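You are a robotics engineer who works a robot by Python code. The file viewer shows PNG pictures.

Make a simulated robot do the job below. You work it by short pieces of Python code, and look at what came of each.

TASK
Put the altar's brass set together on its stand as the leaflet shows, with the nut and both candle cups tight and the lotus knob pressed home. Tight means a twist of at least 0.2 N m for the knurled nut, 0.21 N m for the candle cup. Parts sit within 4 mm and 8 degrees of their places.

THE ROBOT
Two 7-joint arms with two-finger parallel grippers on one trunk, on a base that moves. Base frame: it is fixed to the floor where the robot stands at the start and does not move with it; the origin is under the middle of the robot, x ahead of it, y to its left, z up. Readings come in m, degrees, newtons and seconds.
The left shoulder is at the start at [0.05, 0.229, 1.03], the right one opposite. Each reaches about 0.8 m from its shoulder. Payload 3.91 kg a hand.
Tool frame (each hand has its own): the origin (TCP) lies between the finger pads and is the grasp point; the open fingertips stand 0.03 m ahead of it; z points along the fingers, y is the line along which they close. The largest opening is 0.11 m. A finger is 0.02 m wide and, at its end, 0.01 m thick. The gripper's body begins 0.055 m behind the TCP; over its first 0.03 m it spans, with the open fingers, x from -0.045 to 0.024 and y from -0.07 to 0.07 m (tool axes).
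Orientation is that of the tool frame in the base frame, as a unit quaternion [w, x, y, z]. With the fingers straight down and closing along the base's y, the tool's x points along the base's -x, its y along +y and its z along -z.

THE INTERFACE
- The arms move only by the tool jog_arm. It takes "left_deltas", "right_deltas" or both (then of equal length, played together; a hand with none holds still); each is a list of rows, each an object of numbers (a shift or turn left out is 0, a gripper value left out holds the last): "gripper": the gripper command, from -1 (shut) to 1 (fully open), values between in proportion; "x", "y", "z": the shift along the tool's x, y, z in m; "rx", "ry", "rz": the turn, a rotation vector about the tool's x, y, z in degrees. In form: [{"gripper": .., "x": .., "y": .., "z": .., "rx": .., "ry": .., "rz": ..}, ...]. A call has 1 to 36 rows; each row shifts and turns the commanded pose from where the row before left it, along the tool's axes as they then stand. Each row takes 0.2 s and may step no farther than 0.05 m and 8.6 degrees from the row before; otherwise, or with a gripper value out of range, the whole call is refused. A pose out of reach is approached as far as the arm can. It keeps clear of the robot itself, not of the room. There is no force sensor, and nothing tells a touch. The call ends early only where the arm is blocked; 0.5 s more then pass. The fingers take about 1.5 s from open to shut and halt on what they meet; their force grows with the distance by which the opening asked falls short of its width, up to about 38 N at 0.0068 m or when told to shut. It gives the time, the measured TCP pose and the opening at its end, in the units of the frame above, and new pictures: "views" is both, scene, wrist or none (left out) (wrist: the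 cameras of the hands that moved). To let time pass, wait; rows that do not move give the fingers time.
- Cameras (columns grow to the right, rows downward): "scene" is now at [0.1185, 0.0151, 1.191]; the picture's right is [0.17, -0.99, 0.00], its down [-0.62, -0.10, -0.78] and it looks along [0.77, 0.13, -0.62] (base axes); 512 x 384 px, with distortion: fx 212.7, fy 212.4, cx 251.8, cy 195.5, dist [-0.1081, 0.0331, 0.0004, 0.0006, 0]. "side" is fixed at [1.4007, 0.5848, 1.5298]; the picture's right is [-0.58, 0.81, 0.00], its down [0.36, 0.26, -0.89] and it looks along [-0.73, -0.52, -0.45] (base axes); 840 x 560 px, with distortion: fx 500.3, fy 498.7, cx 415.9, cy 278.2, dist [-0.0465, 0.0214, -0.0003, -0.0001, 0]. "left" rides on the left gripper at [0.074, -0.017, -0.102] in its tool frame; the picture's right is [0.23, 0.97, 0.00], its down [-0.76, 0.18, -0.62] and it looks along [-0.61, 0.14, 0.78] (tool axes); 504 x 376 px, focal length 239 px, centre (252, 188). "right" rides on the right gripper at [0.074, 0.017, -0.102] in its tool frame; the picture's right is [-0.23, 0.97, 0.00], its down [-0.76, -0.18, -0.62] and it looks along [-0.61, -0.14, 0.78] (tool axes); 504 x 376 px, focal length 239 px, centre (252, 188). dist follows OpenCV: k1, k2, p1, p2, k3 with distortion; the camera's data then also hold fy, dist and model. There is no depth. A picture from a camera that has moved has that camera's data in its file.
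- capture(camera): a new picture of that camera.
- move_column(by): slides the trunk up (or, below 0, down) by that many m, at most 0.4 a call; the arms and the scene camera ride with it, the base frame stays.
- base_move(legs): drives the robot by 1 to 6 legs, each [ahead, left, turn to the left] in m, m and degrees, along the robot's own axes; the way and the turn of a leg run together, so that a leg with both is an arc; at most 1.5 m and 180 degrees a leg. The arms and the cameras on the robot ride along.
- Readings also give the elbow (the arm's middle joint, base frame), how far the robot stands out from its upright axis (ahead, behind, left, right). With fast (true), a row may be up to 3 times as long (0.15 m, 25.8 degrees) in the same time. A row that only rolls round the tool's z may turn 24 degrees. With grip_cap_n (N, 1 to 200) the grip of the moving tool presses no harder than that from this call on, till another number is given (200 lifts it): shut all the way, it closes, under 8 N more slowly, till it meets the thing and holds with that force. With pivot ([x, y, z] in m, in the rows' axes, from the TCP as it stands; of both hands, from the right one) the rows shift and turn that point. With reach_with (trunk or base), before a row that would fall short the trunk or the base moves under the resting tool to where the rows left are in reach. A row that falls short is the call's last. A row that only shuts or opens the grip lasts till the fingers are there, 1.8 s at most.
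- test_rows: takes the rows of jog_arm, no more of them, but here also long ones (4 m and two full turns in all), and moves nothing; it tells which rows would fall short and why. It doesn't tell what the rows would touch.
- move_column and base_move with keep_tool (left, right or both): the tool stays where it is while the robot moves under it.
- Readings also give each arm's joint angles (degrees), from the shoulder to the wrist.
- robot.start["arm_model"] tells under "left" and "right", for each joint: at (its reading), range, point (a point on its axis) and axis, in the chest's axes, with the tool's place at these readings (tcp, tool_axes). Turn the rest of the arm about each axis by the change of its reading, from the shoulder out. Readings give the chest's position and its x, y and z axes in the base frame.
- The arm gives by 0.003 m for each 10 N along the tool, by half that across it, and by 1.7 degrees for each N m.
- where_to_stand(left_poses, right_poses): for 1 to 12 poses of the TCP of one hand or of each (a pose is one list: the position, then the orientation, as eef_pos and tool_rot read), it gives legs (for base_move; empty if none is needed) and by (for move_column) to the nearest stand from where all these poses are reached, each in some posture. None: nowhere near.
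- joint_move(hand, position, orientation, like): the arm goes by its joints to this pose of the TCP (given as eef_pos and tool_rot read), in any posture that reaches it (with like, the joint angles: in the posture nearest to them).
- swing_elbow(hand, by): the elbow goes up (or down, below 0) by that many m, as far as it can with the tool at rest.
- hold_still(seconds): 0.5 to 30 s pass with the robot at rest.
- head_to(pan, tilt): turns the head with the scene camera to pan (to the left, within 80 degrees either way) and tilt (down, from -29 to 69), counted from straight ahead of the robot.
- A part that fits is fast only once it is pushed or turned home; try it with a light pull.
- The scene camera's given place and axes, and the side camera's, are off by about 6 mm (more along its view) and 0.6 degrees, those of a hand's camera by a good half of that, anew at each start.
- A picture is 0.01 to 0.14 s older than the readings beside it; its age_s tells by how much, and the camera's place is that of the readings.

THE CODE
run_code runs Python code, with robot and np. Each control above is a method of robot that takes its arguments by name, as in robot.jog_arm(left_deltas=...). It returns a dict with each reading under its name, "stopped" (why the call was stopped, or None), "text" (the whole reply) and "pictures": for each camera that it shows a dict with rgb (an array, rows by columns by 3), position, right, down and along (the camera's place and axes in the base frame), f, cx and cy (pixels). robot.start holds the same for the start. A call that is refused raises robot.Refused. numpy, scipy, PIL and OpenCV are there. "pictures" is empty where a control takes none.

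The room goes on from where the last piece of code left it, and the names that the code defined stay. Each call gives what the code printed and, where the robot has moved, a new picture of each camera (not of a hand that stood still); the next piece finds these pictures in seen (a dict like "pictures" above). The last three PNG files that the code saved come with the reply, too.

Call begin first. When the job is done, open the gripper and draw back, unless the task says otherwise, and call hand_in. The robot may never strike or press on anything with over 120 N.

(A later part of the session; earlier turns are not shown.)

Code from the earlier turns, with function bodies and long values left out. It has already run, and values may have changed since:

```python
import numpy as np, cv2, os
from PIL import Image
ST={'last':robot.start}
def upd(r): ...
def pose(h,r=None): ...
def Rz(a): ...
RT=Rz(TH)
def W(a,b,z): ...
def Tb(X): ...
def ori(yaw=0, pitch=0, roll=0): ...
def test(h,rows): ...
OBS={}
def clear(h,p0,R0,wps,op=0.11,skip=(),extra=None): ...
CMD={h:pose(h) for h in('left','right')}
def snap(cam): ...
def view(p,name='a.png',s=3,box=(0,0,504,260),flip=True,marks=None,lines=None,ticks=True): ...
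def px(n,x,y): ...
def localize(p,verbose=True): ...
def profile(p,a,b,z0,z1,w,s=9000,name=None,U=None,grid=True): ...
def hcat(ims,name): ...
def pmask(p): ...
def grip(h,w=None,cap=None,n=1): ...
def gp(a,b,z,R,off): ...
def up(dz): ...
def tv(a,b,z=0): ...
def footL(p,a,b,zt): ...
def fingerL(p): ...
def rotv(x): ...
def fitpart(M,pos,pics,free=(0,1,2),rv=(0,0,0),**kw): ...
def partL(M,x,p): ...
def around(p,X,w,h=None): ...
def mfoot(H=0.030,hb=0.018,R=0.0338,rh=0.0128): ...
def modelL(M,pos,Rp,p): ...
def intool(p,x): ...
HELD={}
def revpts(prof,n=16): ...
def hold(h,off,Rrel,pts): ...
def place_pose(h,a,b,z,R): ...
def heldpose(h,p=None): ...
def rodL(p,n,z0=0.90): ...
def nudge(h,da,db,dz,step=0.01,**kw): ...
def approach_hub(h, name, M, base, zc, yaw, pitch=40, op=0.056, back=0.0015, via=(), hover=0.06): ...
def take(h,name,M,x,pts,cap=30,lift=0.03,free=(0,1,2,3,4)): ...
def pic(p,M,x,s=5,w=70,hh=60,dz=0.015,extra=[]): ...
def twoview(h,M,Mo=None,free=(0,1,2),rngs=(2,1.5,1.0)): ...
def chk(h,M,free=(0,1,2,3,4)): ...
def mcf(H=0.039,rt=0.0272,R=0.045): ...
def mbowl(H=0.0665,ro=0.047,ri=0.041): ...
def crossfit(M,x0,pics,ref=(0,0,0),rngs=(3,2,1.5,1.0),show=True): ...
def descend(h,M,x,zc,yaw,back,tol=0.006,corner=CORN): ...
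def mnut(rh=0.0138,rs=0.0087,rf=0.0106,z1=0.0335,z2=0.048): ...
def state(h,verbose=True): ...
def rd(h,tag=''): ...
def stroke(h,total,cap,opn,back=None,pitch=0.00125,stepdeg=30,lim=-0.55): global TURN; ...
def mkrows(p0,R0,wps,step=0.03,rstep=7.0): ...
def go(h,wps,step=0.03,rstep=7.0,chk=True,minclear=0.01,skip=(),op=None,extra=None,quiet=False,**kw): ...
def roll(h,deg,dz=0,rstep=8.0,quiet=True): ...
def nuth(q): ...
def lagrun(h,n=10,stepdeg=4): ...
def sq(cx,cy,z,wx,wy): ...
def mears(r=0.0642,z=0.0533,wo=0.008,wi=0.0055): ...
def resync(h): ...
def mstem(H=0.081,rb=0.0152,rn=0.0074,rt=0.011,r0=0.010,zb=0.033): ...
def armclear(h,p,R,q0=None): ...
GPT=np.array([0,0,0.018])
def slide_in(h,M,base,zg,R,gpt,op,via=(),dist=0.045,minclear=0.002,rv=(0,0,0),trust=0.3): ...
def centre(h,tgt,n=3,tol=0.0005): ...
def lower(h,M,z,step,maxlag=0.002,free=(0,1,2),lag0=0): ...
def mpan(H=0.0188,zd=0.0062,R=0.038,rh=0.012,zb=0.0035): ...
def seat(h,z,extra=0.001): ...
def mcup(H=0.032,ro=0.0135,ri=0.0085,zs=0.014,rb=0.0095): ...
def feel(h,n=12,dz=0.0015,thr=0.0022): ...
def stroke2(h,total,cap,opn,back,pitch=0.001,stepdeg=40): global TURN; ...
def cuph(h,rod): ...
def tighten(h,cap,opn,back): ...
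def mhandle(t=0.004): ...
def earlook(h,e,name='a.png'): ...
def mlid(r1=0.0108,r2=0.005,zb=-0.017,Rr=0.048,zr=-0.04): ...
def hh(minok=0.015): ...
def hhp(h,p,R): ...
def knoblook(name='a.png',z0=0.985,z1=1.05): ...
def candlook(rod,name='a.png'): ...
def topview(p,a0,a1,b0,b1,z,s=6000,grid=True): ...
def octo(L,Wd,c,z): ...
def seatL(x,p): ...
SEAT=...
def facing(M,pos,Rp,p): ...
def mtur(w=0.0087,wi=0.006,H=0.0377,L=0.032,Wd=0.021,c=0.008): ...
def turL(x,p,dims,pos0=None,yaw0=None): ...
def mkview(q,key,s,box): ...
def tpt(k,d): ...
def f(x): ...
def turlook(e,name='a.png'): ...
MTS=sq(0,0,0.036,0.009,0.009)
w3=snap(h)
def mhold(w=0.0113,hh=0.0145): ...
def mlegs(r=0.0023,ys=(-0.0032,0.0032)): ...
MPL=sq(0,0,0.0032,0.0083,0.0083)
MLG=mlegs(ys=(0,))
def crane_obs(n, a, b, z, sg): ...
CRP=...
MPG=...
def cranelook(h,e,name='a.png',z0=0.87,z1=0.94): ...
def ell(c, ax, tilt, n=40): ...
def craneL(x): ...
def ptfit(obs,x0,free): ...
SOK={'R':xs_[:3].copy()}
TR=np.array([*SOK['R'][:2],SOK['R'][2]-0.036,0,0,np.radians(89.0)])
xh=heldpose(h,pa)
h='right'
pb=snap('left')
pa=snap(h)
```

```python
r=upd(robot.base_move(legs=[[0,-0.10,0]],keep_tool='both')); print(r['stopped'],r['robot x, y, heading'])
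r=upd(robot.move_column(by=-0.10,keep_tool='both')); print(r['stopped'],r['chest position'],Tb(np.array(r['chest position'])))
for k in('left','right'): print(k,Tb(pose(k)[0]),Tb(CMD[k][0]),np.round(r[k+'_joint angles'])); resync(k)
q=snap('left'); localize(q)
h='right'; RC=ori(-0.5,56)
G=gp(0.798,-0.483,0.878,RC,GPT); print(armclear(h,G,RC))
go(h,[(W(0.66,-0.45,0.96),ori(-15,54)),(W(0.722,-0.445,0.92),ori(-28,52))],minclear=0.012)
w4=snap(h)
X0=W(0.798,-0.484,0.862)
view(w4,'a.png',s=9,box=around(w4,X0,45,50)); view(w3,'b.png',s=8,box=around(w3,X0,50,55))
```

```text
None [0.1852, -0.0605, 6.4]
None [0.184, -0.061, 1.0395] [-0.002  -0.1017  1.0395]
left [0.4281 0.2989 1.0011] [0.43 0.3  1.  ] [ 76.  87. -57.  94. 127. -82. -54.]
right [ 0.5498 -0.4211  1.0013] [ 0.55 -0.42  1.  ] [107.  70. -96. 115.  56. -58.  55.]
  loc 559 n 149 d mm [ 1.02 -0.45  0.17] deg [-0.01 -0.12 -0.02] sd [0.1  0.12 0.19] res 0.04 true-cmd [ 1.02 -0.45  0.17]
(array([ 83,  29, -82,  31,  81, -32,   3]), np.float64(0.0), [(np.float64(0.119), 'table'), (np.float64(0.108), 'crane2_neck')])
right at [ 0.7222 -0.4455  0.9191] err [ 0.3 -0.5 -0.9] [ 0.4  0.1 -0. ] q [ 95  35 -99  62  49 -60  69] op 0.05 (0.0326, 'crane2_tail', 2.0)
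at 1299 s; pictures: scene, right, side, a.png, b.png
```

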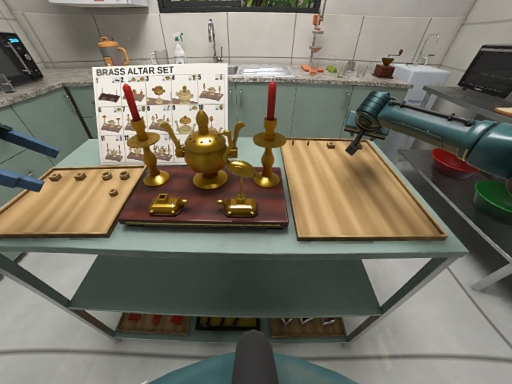

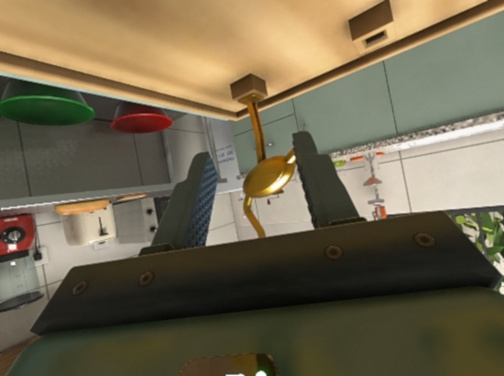

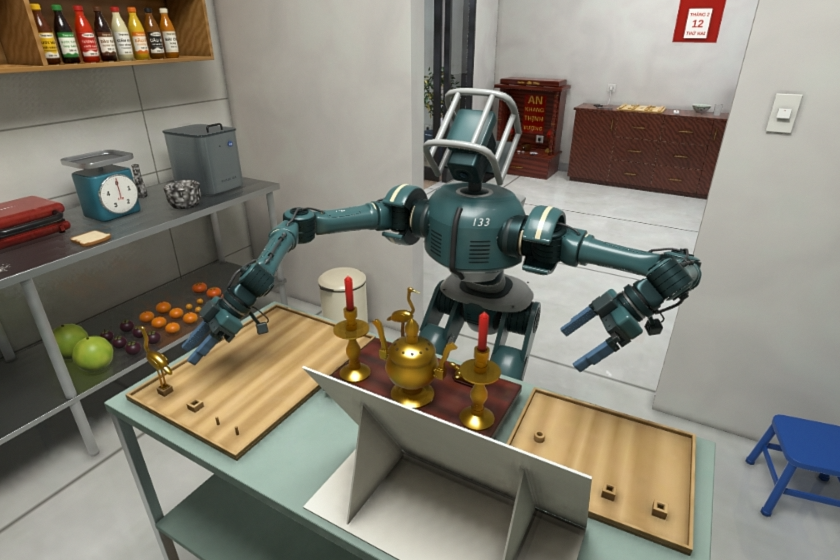

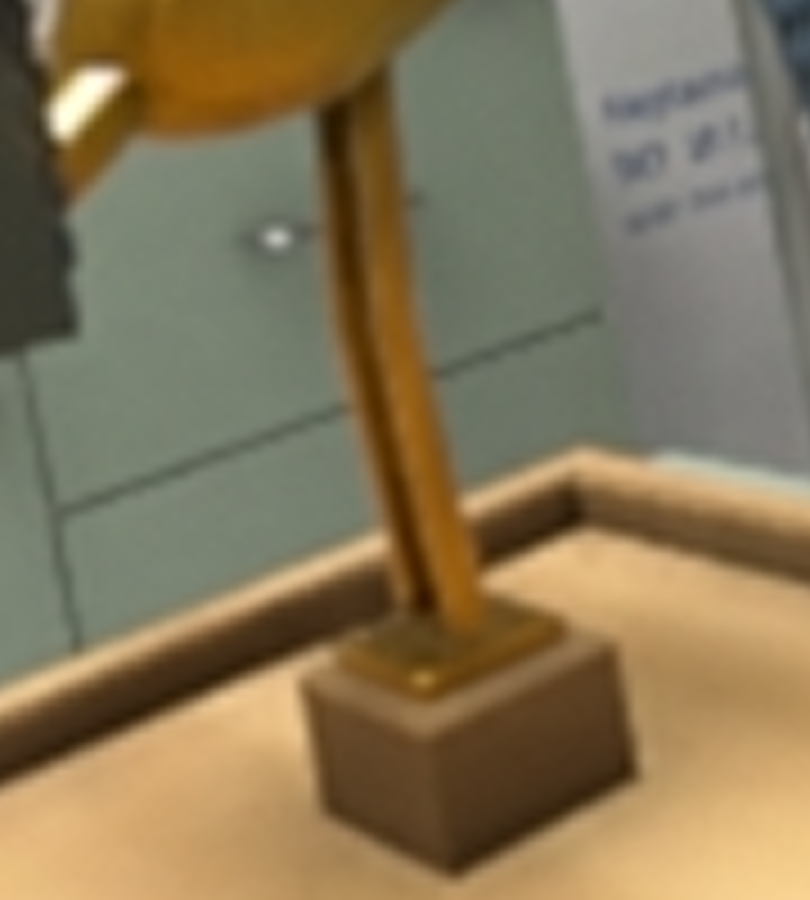

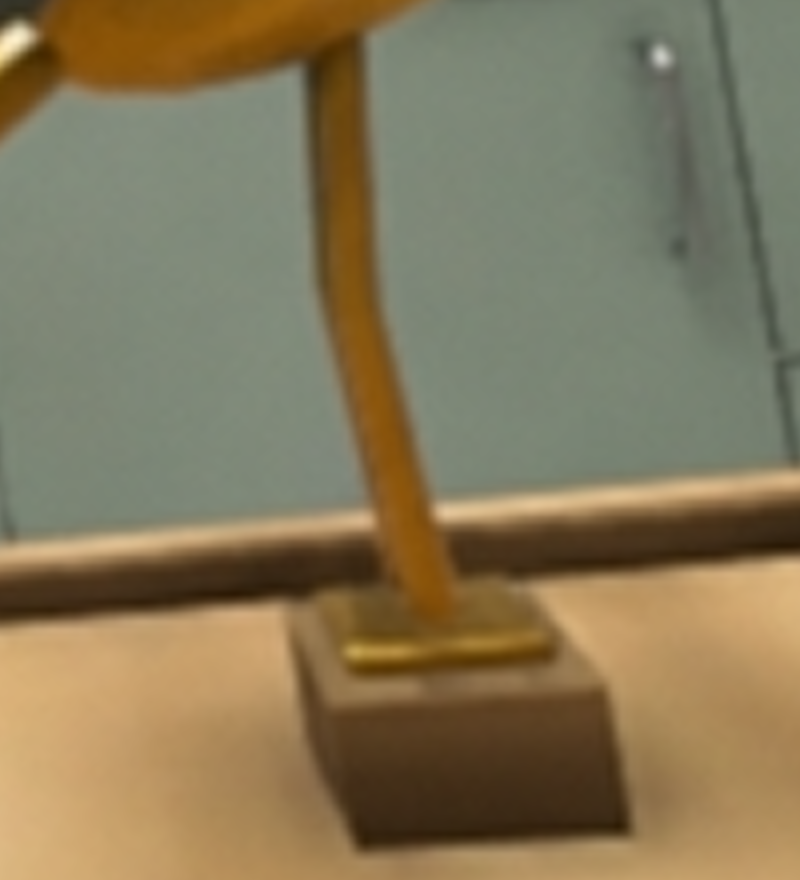

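```python
w=0.0113
xh2=ptfit([((-w,w,0),px('a',455,877)),((-w,-w,0),px('a',639,776)),((w,w,0),px('a',324,812)),((-w,w,0.0128),px('a',428,737)),((-w,-w,0.0128),px('a',615,645)),
 ((-w,w,0),px('b',357,851)),((-w,-w,0),px('b',633,832)),((-w,w,0.0128),px('b',333,714)),((-w,-w,0.0128),px('b',606,690))],[0.798,-0.484,0.8286,0],[0,1,2,3])
h='right'
CR2=np.array([xh2[0],xh2[1],xh2[2]+0.0128,0,0,np.radians(-90.5)])
crane_obs('crane2',*CR2[:3],-1)
G=gp(CR2[0],CR2[1]+0.002,CR2[2]+0.0365,RC,GPT)
grip(h,0.02)
go(h,[(W(0.715,CR2[1],0.90),RC),(G-tv(0.03,0,0),RC,0.012)],minclear=0.006)
p=snap(h)
x=fitpart(MLG,CR2[:3],[p],free=(1,),rv=CR2[3:],rngs=(3,2,1)); print(intool(p,x)[0])
Image.fromarray(pic(p,MLG+MPL,x,s=6,w=70,hh=70,dz=0.035,extra=fingerL(p))).save('a.png')
```

```text
[ 0.7953 -0.4834  0.829 ] yaw 0.8 [ 0.3  0.6  0.2  0.9  1.   0.6  0.2  0.6  0.2  0.9  0.  -0.9 -0.2 -1.   0.2 -0.5 -0.3 -0.7]
right opening 0.0198
right at [ 0.7482 -0.4818  0.8866] err [-2.2 -0.6 -1.8] [-0.1  0.3  0.4] q [ 89  41 -97  52  75 -30  23] op 0.0198 (0.0106, 'crane2_leg', 2.0)
  part [ 0.7953 -0.4855  0.8418] rot deg [  0.    0.  -90.5]
[ 0.0104 -0.0035  0.0642]
at 1303 s; pictures: scene, right, side, a.png
```

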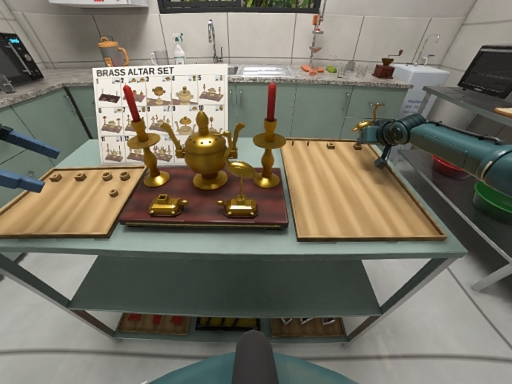

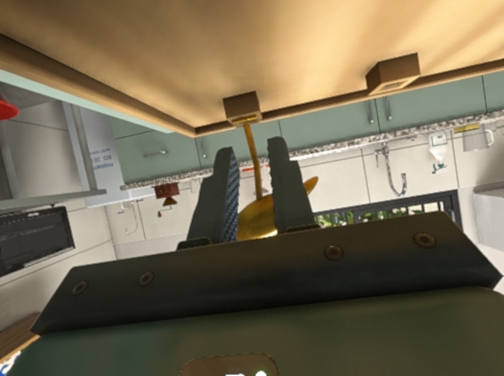

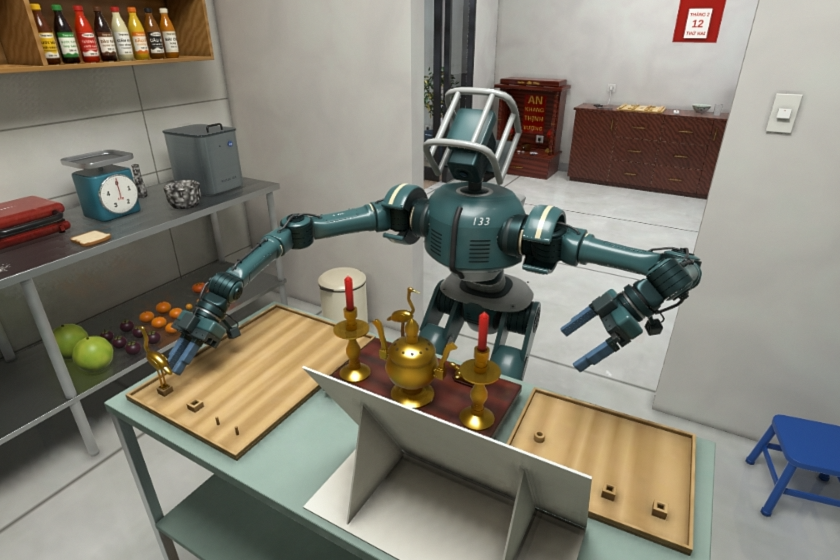

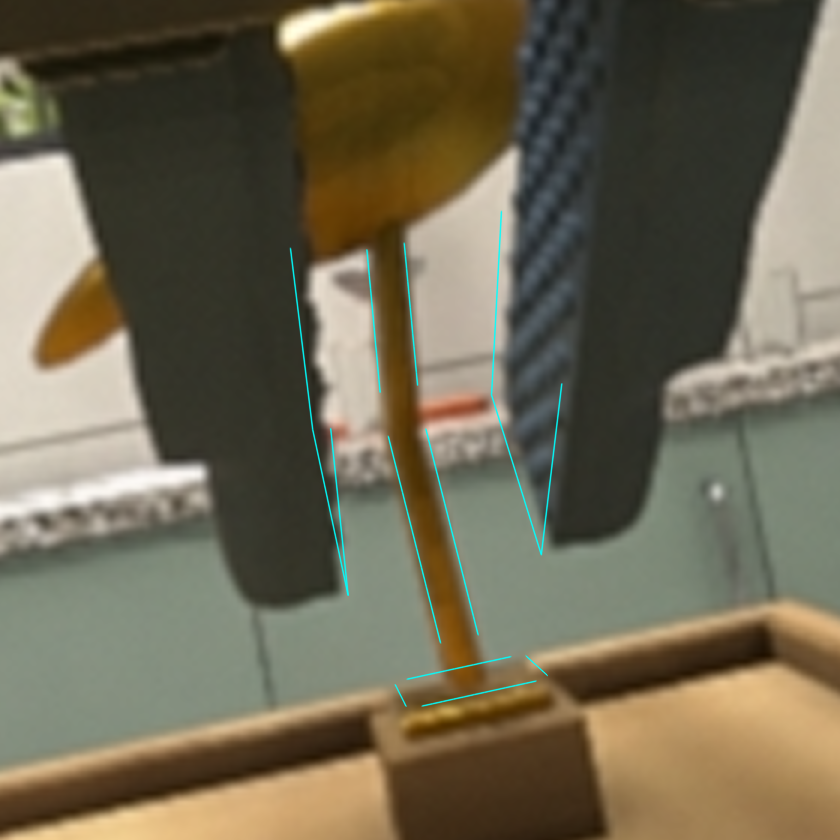

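```python
h='right'
nudge(h,0,-0.0011,-0.0007,quiet=True); nudge(h,0.031,0,0,step=0.005)
pg=snap(h); x=fitpart(MLG,x[:3],[pg],free=(1,),rv=CR2[3:],rngs=(2,1)); print(intool(pg,x)[0])
x2=fitpart(MLG+MPL,x[:3],[pg],free=(0,1,2),rv=CR2[3:],rngs=(2,1)); print(intool(pg,x2)[0])
Image.fromarray(pic(pg,MLG+MPL,x,s=5,w=60,hh=75,dz=0.03,extra=fingerL(pg))).save('a.png')
```

```text
right at [ 0.7794 -0.4831  0.8862] err [-1.9 -0.7 -1.4] [-0.2  0.3  0.3] q [ 86  31 -90  33  86 -30   5] op 0.0198 
  part [ 0.7953 -0.4862  0.8418] rot deg [  0.    0.  -90.5]
[ 0.0277 -0.0029  0.0382]
  part [ 0.7921 -0.4859  0.8426] rot deg [  0.    0.  -90.5]
[ 0.0288 -0.0026  0.035 ]
at 1306 s; pictures: scene, right, side, a.png
```

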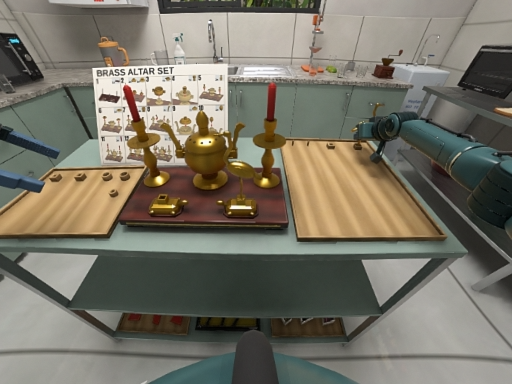

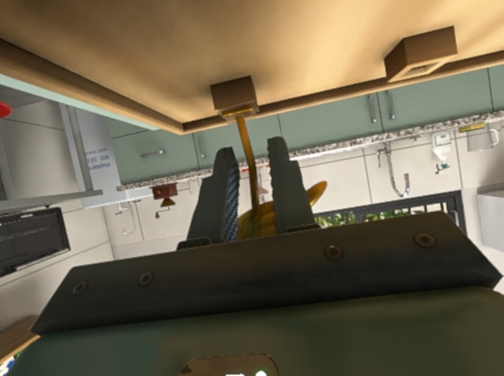

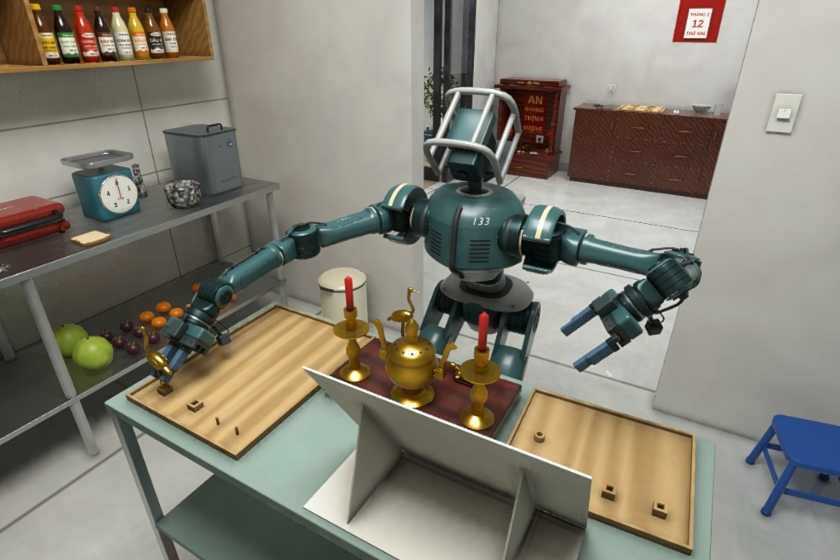

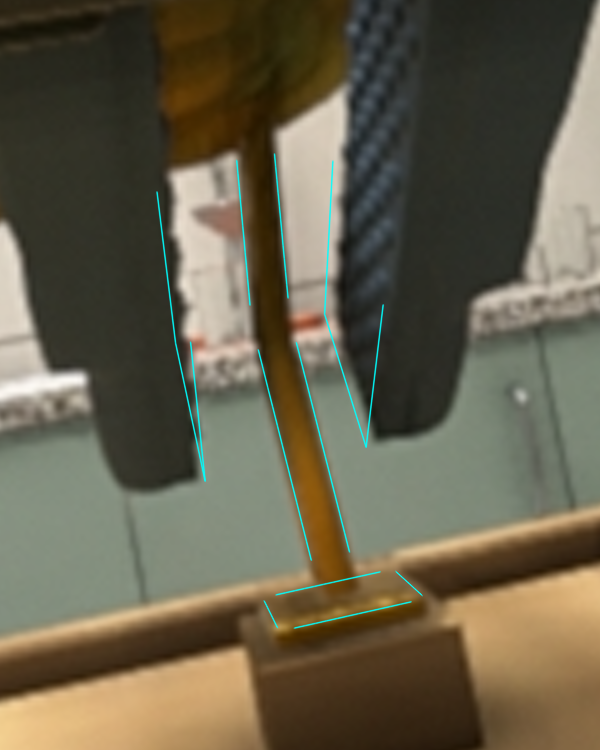

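```python
h='right'
nudge(h,0,-0.0003,0.0008,quiet=True)
grip(h,None,cap=32)
for k in [k for k in OBS if k.startswith('crane2')]: OBS.pop(k)
OBS['crholder2']=(CR2[0],CR2[1],0.016,0.8,0.842)
nudge(h,0,0,0.008,step=0.002); nudge(h,0,0,0.025,step=0.005)
hold(h,[0.0281,-0.0026,0.037],RC.T@RT@Rz(-90.5),CRP)
p=snap(h); xh=heldpose(h,p); print(xh[:3],np.degrees(xh[3:]))
hcat([pic(p,MLG+MPL+MPG,xh,s=5,w=50,hh=75,dz=0.025),profile(p,xh[0],xh[1],0.85,0.94,0.025,s=8300,U=(0,-1,0))],'a.png')
go(h,[(place_pose(h,0.76,-0.48,0.90,RC),RC,0.015),(place_pose(h,0.56,-0.44,0.94,RC),RC)],extra=HELD[h]['ex'],minclear=0.008)
```

```text
right opening 0.0049
right at [ 0.7816 -0.4821  0.8952] err [ 0.3  0.5 -1.2] [-0.   0.1  0.3] q [ 87  31 -90  34  86 -31   6] op 0.0047 
right at [ 0.7802 -0.4824  0.9207] err [-1.1  0.3 -0.7] [-0.   0.1  0.3] q [ 89  32 -91  35  86 -33   6] op 0.0047 
[ 0.7951 -0.4851  0.8767] [ -0.0471   0.1008 -90.195 ]
right at [ 0.5441 -0.4366  0.9836] err [-1.   0.7 -0.4] [-0.1 -0.2  0.1] q [106  74 -99 116  54 -55  55] op 0.0047 (0.0224, 'crholder2', 0.0)
at 1312 s; pictures: scene, right, side, a.png
```

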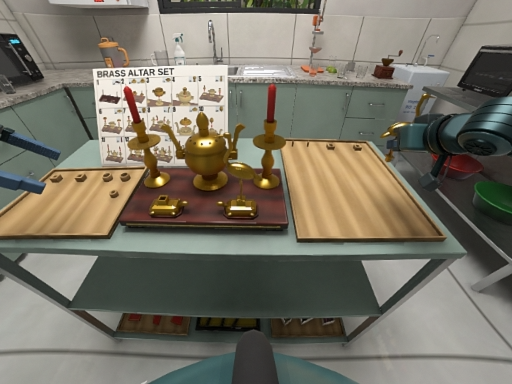

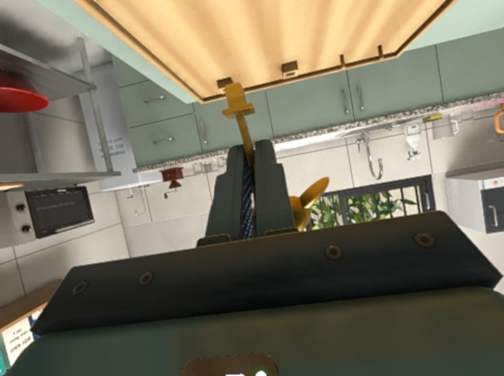

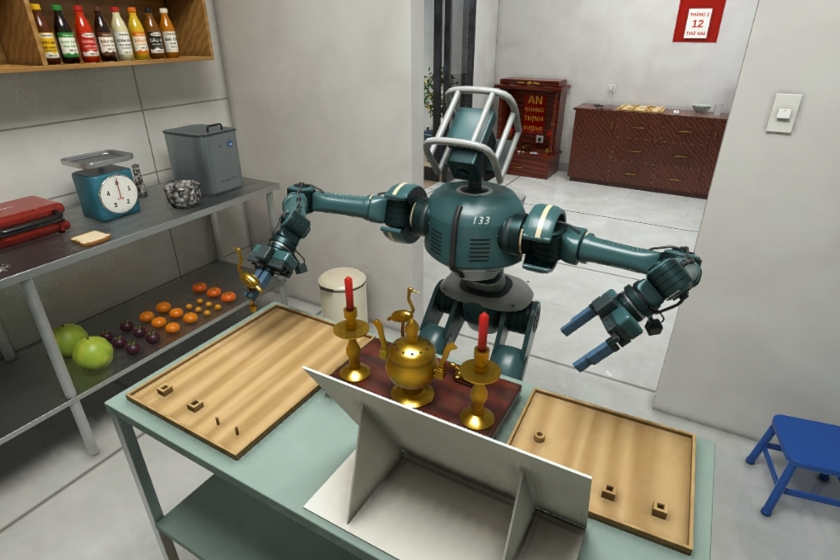

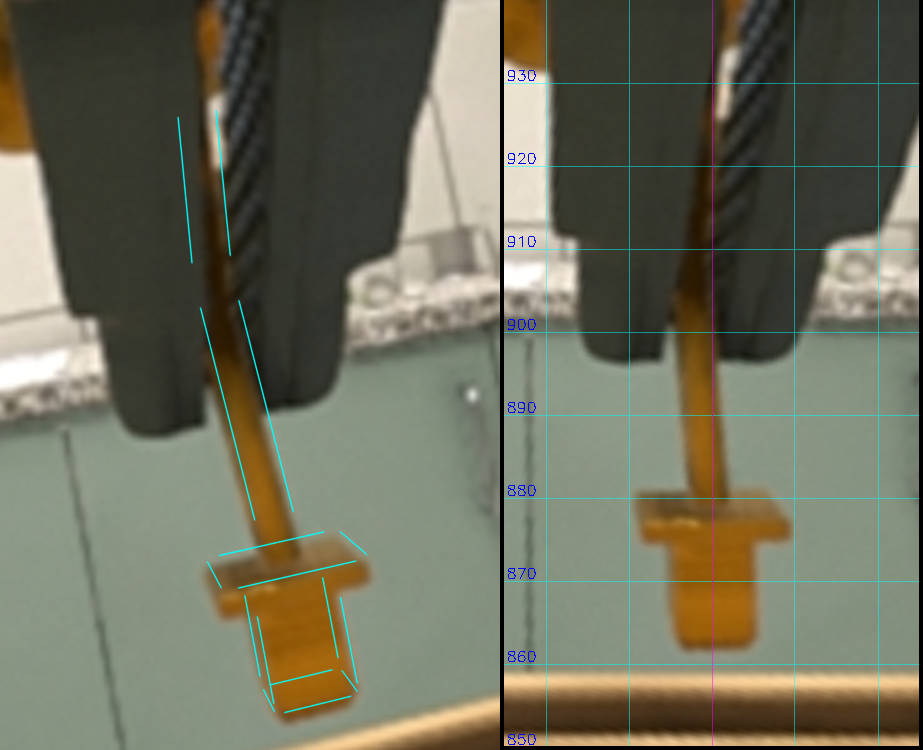

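```python
r=upd(robot.move_column(by=0.10,keep_tool='both')); print(r['stopped'],r['chest position'])
r=upd(robot.base_move(legs=[[0,0.115,0]],keep_tool='both')); print(r['stopped'],r['robot x, y, heading'],Tb(np.array(r['chest position'])))
for k in('left','right'): print(k,Tb(pose(k)[0]),Tb(CMD[k][0]),np.round(r[k+'_joint angles'])); resync(k)
h='right'
Gv,Rv=W(0.43,0.235,0.935),ori(-80,45); print(armclear('left',Gv,Rv))
go('left',[(Gv,Rv)],minclear=0.008)
RP=ori(-0.9,56); c=SEAT['L']
G=place_pose(h,c[0],c[1],0.912,RP); print(hhp(h,G,RP),hhp(h,G-up(0.022),RP),hhp(h,G+up(0.1),RP),armclear(h,G-up(0.022),RP,q0=[70,0,-90,100,15,-100,95]))
wps=[(place_pose(h,0.50,-0.32,1.08,RP),RP),(place_pose(h,0.47,-0.18,1.085,RP),RP),(place_pose(h,c[0],c[1]+0.01,1.085,RP),RP),(place_pose(h,c[0],c[1]+0.005,0.96,RP),RP),(G,RP,0.012)]
print(test(h,mkrows(*CMD[h],[w[:2] for w in wps],0.3,60)), clear(h,*CMD[h],wps,0.005,(),HELD[h]['ex']))
q0=ST['last']['right_joint angles']
for w_ in wps:
    a=armclear(h,w_[0],w_[1],q0); q0=a[0]; print(a)
```

```text
None [0.1848, -0.0606, 1.1346]
None [0.1729, 0.047, 6.3] [-0.0017  0.0125  1.1351]
left [0.4299 0.2951 1.0006] [0.4281 0.2989 1.0011] [ 69.  84. -68. 114. 118. -57. -44.]
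right [ 0.5449 -0.4391  0.9828] [ 0.5451 -0.4373  0.984 ] [  95.   84. -104.  104.   54.  -32.   42.]
(array([ 64,  72, -71, 110, 116, -56, -56]), np.float64(0.0), [(np.float64(0.263), 'table'), (np.float64(0.187), 'table')])
left at [0.4291 0.2377 0.9343] err [-0.9  2.6 -0.7] [ 0.1  0.  -0.1] q [ 63  72 -71 109 116 -56 -56] op 0.1098 (0.0642, 'stand', 1.0)
0.057 0.042 0.092 (array([  70,    1,  -91,  104,   15, -103,   95]), np.float64(0.0), [(np.float64(0.093), 'craneR_body'), (np.float64(0.077), 'craneR_neck')])
every row is in reach (0.0075, 'turL', 5.0)
(array([111,  80, -93, 126,  61, -65,  54]), np.float64(0.0), [(np.float64(0.343), 'table'), (np.float64(0.26), 'candR')])
(array([113,  56, -92, 135,  57, -83,  81]), np.float64(0.0), [(np.float64(0.337), 'table'), (np.float64(0.217), 'craneR_neck')])
(array([113,  -1, -91, 102,  58, -97, 102]), np.float64(0.0), [(np.float64(0.214), 'craneR_neck'), (np.float64(0.194), 'craneR_neck')])
(array([ 102,   -3, -104,  106,   46,  -94,  114]), np.float64(0.0), [(np.float64(0.154), 'craneR_neck'), (np.float64(0.118), 'craneR_neck')])
(array([  98,   -4, -109,  105,   40,  -92,  118]), np.float64(0.0), [(np.float64(0.133), 'craneR_neck'), (np.float64(0.094), 'craneR_neck')])
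at 1319 s; pictures: scene, left, side
```

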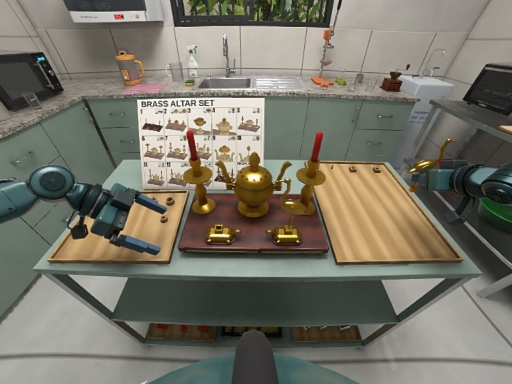

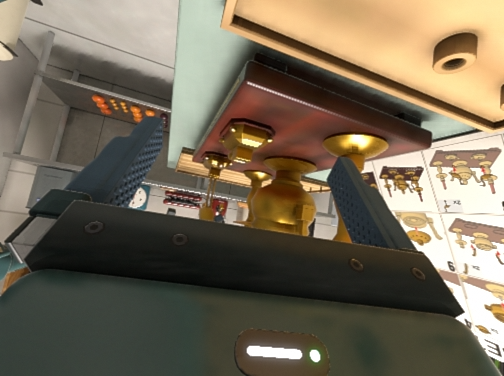

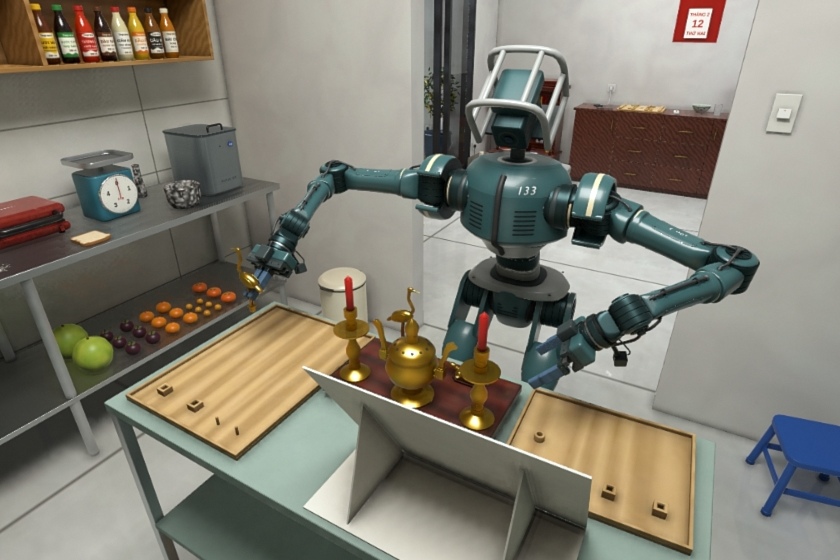

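```python
h='right'
go(h,wps[:3],extra=HELD[h]['ex'],minclear=0.01); print(Tb(np.array(ST['last']['right_elbow'])),armclear(h,*wps[4][:2]))
assert min(a[0] for a in armclear(h,*wps[4][:2])[2])>0.05
go(h,wps[3:],extra=HELD[h]['ex'],minclear=0.005); print(Tb(np.array(ST['last']['right_elbow'])),hh())
pa,pb,xh=cranelook(h,'L')
```

```text
right at [0.443  0.1031 1.1326] err [-3.5 -0.7  3.6] [-0.1  0.1  0.2] q [112  -1 -89 103  57 -99 101] op 0.0047 (0.0325, 'craneR_neck', 2.49)
[ 0.3351 -0.1907  1.2527] (array([  96,   -3, -108,  105,   39,  -94,  116]), np.float64(0.0), [(np.float64(0.128), 'craneR_neck'), (np.float64(0.091), 'craneR_neck')])
right at [0.4447 0.0932 0.9568] err [-2.  -0.5  0.8] [-0.   0.1  0.6] q [  97   -4 -109  106   40  -93  117] op 0.0047 (0.0075, 'turL', 2.0)
[ 0.3558 -0.178   1.1701] 0.057
  held [0.4598 0.0911 0.9124] [ -0.01   0.07 -90.29] lag [-1.7  0.   0.4] 167 55 cams [0.3206 0.1106 0.9497] [0.3905 0.3593 0.9534]
at 1326 s; pictures: scene, right, side, a.png
```

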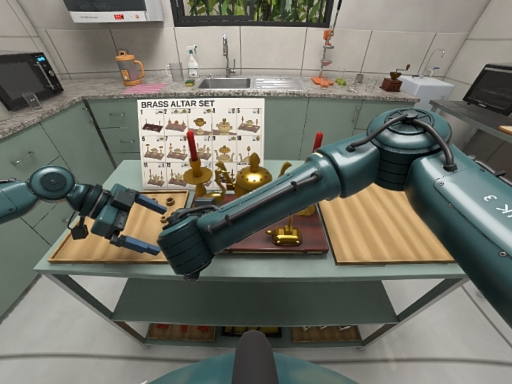

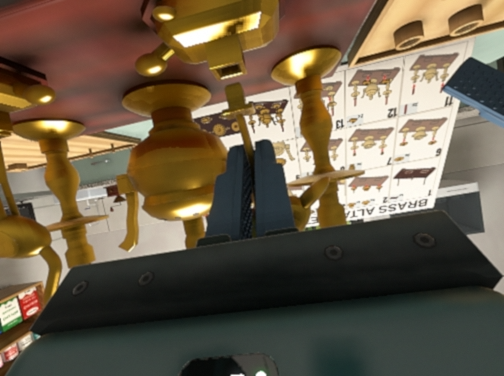

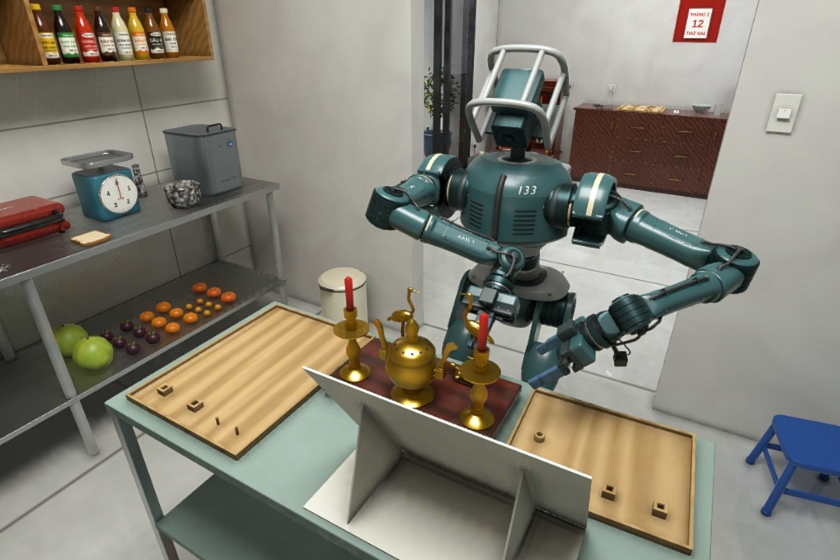

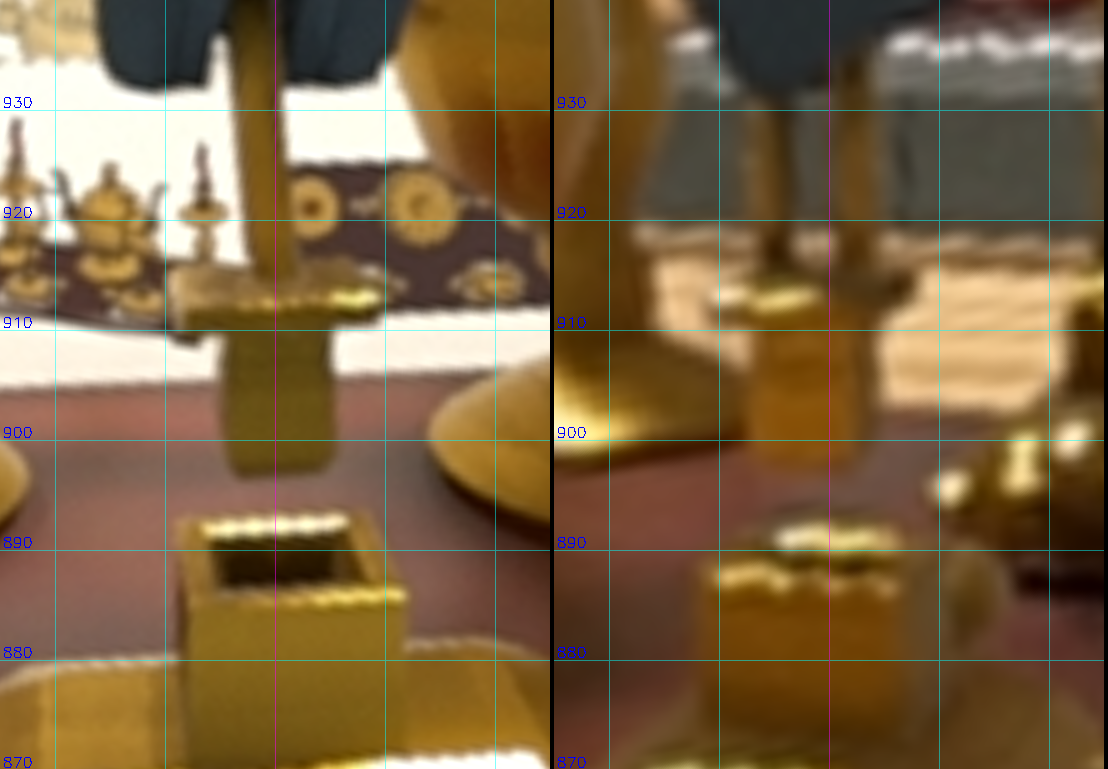

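```python
h='right'
tg=xh[:2]+[-0.0008,-0.00126]
nudge(h,-0.0008,-0.00126,-0.0068,step=0.004); centre(h,tg)
pa,pb,xh=cranelook(h,'L')
```

```text
right at [0.442  0.0928 0.9504] err [-3.9  0.4  1.2] [-0.1 -0.  -0. ] q [  96   -4 -109  106   39  -93  118] op 0.0047 
  held [0.4577 0.0893 0.9061] lag [-3.  -0.3  0.9] rot lag [-0.05  0.11 -0.03] loc 163
  held [0.4591 0.0901 0.9051] lag [-2.9  0.  -0.1] rot lag [-0.01  0.13 -0.05] loc 158
  held [0.4592 0.0901 0.9051] [ -0.01   0.15 -90.87] lag [-2.7  0.  -0. ] 160 55 cams [0.3203 0.111  0.9426] [0.3903 0.3594 0.9534]
at 1327 s; pictures: scene, right, side, a.png
```

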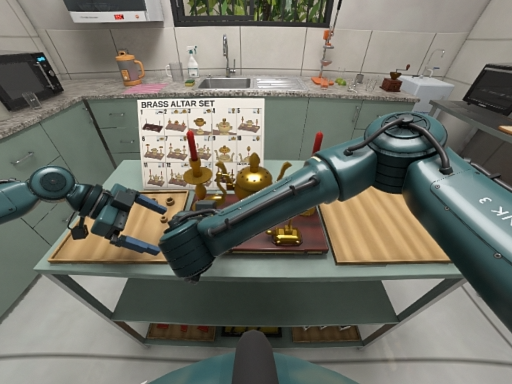

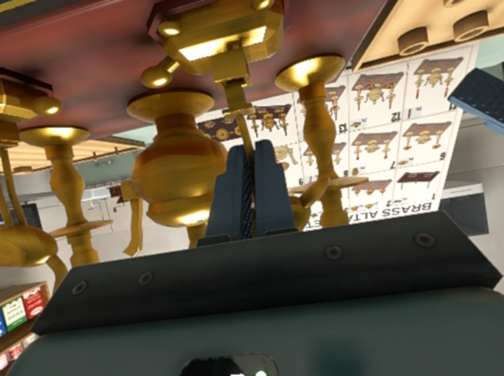

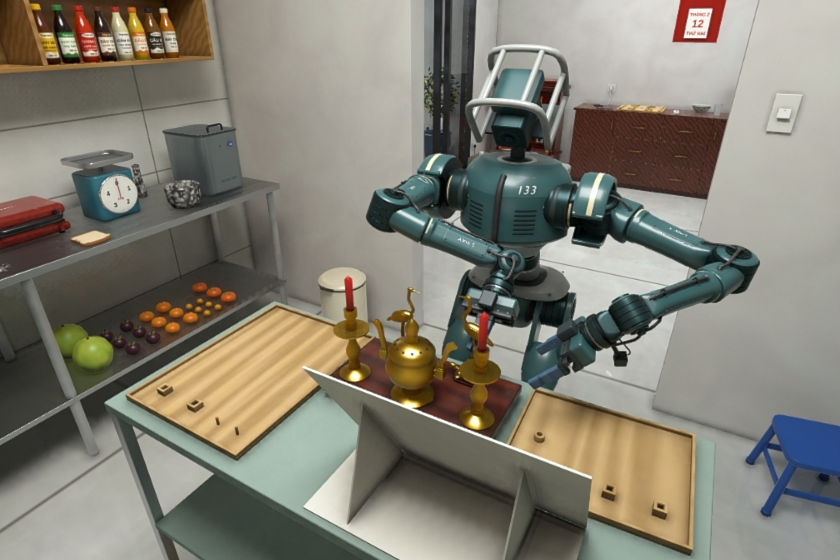

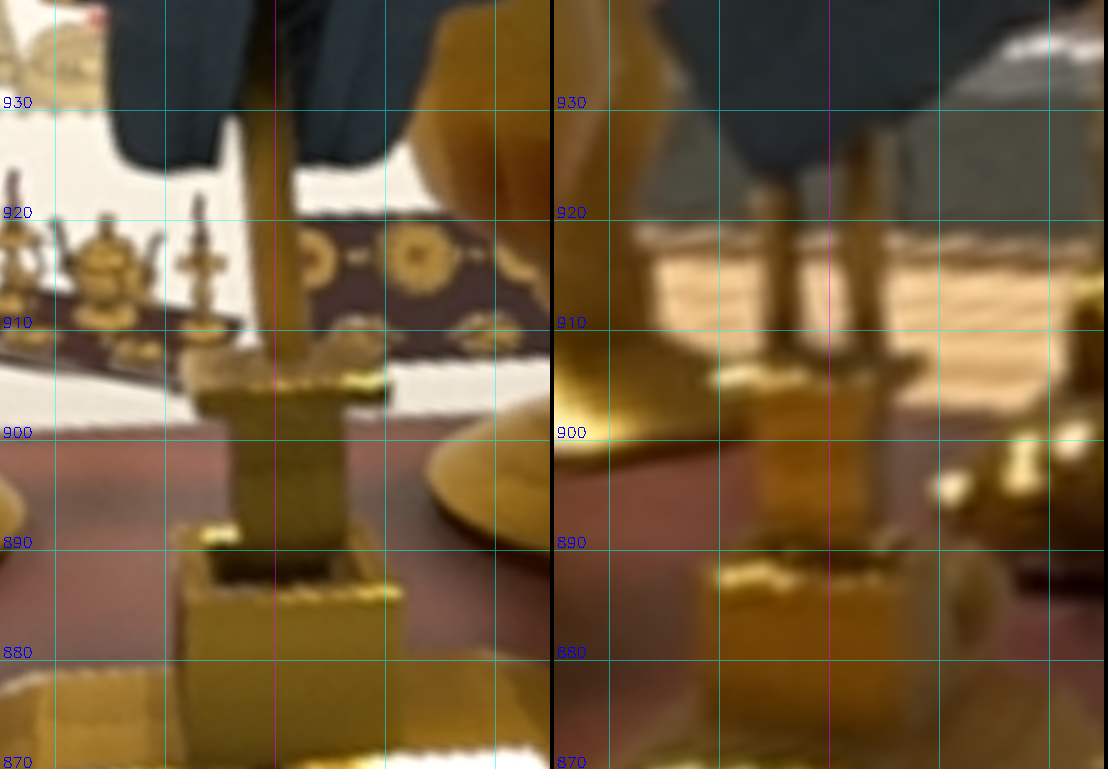

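```python
h='right'
nudge(h,-0.0005,0,0,quiet=True)
feel(h,n=14,dz=0.0015,thr=0.0025)
pa,pb,xh=cranelook(h,'L')
```

```text
feel [(903.9, 0.1), (902.4, 0.0), (901.1, 0.2), (900.0, 0.5), (898.4, 0.4), (896.7, 0.1), (895.5, 0.3), (893.8, 0.2), (893.7, 1.5), (890.7, -0.1), (890.5, 1.1), (890.6, 2.6)] xy [0.459  0.0899] rot lag [ 0.05 -0.03 -0.07]
  held [0.459  0.0899 0.8906] [  0.05  -0.03 -90.9 ] lag [-2.5 -0.2  2.7] 140 56 cams [0.3199 0.1109 0.9277] [0.3903 0.3596 0.9537]
at 1334 s; pictures: scene, right, side, a.png
```

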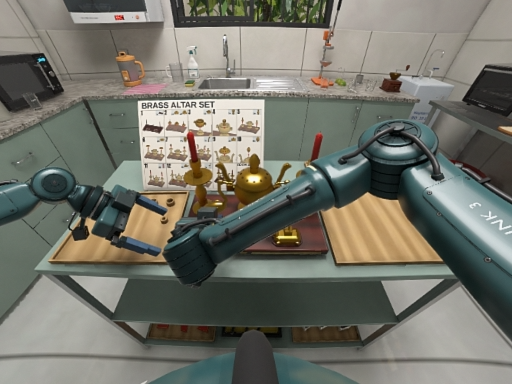

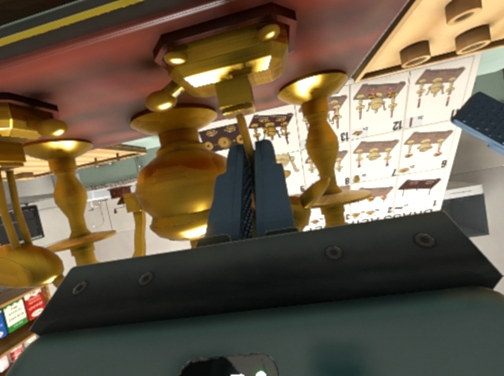

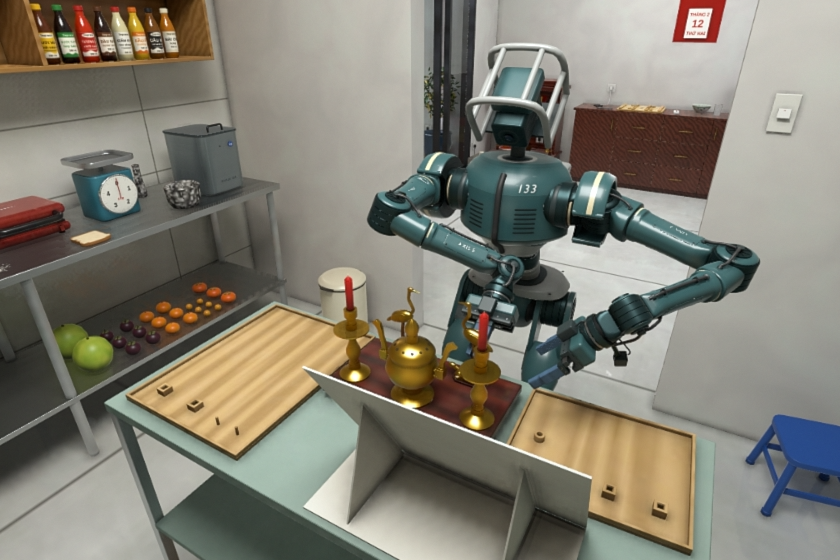

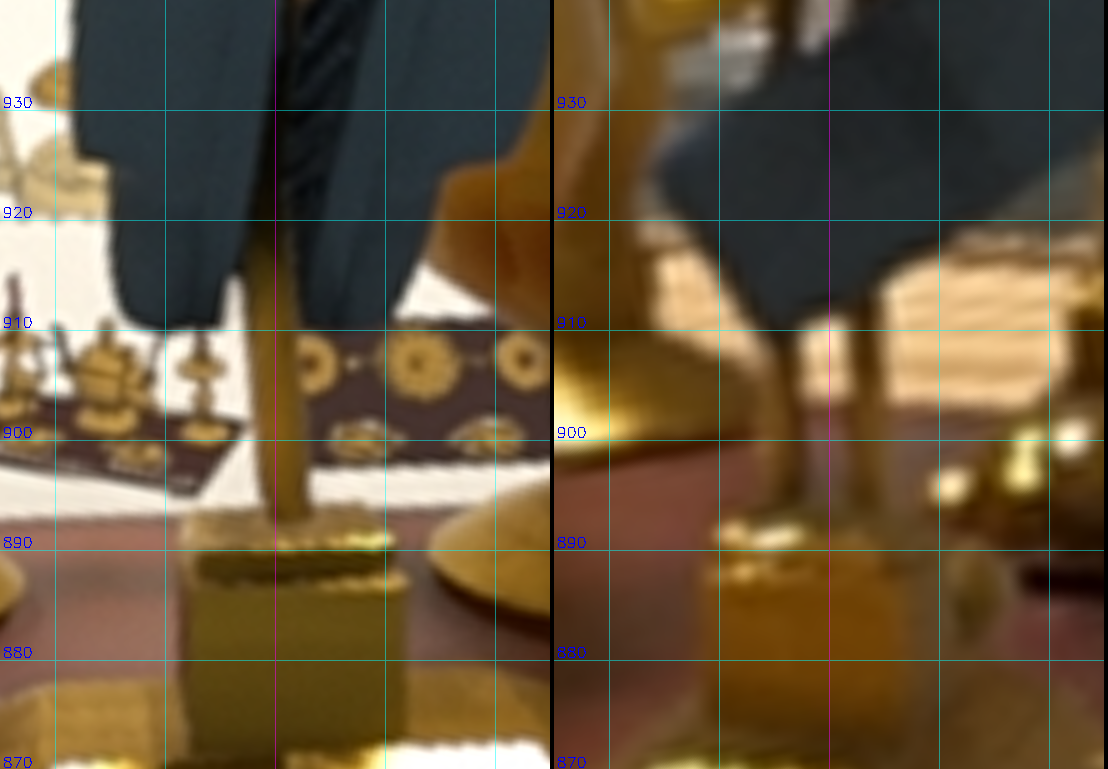

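```python
h='right'
nudge(h,0,0,0.002,step=0.001); grip(h,0.02)
nudge(h,-0.042,0,0,step=0.007)
crane_obs('craneL',0.4617,0.0898,0.8895,-1)
R=CMD[h][1]; c0=Tb(CMD[h][0])
wps=[(W(c0[0],c0[1],1.12),R),(W(0.44,0.0,1.14),ori(5,50)),(W(0.46,-0.18,1.15),ori(10,45)),(W(0.48,-0.33,1.10),ori(20,45))]
q0=ST['last']['right_joint angles']
for w_ in wps:
    a=armclear(h,w_[0],w_[1],q0); q0=a[0]; print(a)
go(h,wps,minclear=0.012)
grip(h,0.11)
```

```text
right at [0.4435 0.093  0.9341] err [-3.1  0.1  0.3] [-0.1 -0.  -0. ] q [  94   -4 -112  105   37  -92  119] op 0.0047 
right opening 0.0197
right at [0.4017 0.092  0.9354] err [-3.  -1.   1.6] [0.  0.1 0. ] q [  94   -7 -111  111   38  -99  124] op 0.0197 
(array([ 110,   -1,  -87,  111,   57, -105,  107]), np.float64(0.0), [(np.float64(0.201), 'craneR_neck'), (np.float64(0.192), 'craneR_neck')])
(array([109,  21, -82, 119,  62, -96,  90]), np.float64(0.0), [(np.float64(0.25), 'candR'), (np.float64(0.207), 'craneR_neck')])
(array([105,  58, -75, 125,  74, -84,  58]), np.float64(0.0), [(np.float64(0.319), 'table'), (np.float64(0.248), 'candR')])
(array([ 97,  83, -78, 115,  88, -63,  15]), np.float64(0.0), [(np.float64(0.339), 'table'), (np.float64(0.282), 'candR')])
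Traceback (most recent call last):
  File "code196", line 11, in <module>
    go(h,wps,minclear=0.012)
    ~~^^^^^^^^^^^^^^^^^^^^^^
  File "code61", line 19, in go
    if c[0]<minclear: raise RuntimeError('clearance %s'%(c,))
                      ^^^^^^^^^^^^^^^^^^^^^^^^^^^^^^^^^^^^^^^
RuntimeError: clearance (0.0108, 'craneL_body2', 0.17)
at 1337 s; pictures: scene, right, side
```

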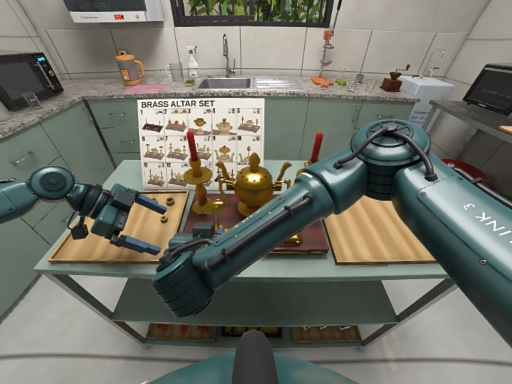

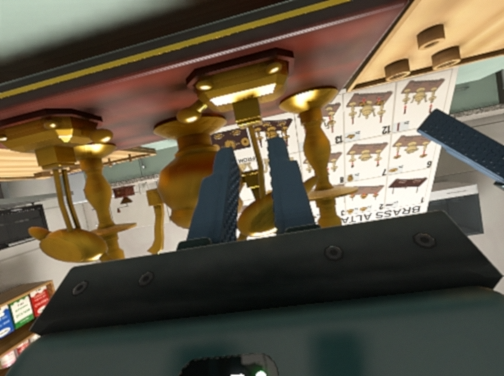

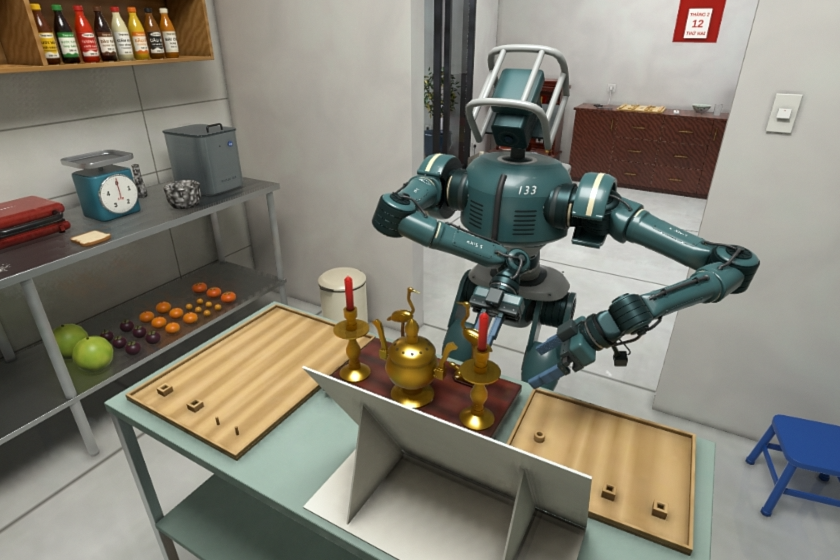

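```python
h='right'
wps=[(W(c0[0]-0.008,c0[1],c0[2]+0.002),R,0.008),(W(c0[0]-0.008,c0[1],1.12),R,0.02)]+wps[1:]
go(h,wps,minclear=0.012)
grip(h,0.11)
sc=snap('scene'); Image.fromarray(cv2.resize(np.asarray(sc['rgb'])[115:270,160:350].astype(np.uint8),None,fx=6,fy=6,interpolation=cv2.INTER_CUBIC)).save('a.png')
```

```text
right at [ 0.4776 -0.3317  1.0993] err [-2.4 -1.7 -0.7] [0.3 0.1 0.1] q [ 99  84 -81 116  88 -61  15] op 0.0197 (0.0188, 'craneL_body2', 1.13)
right opening 0.1097
at 1345 s; pictures: scene, right, side, a.png
```

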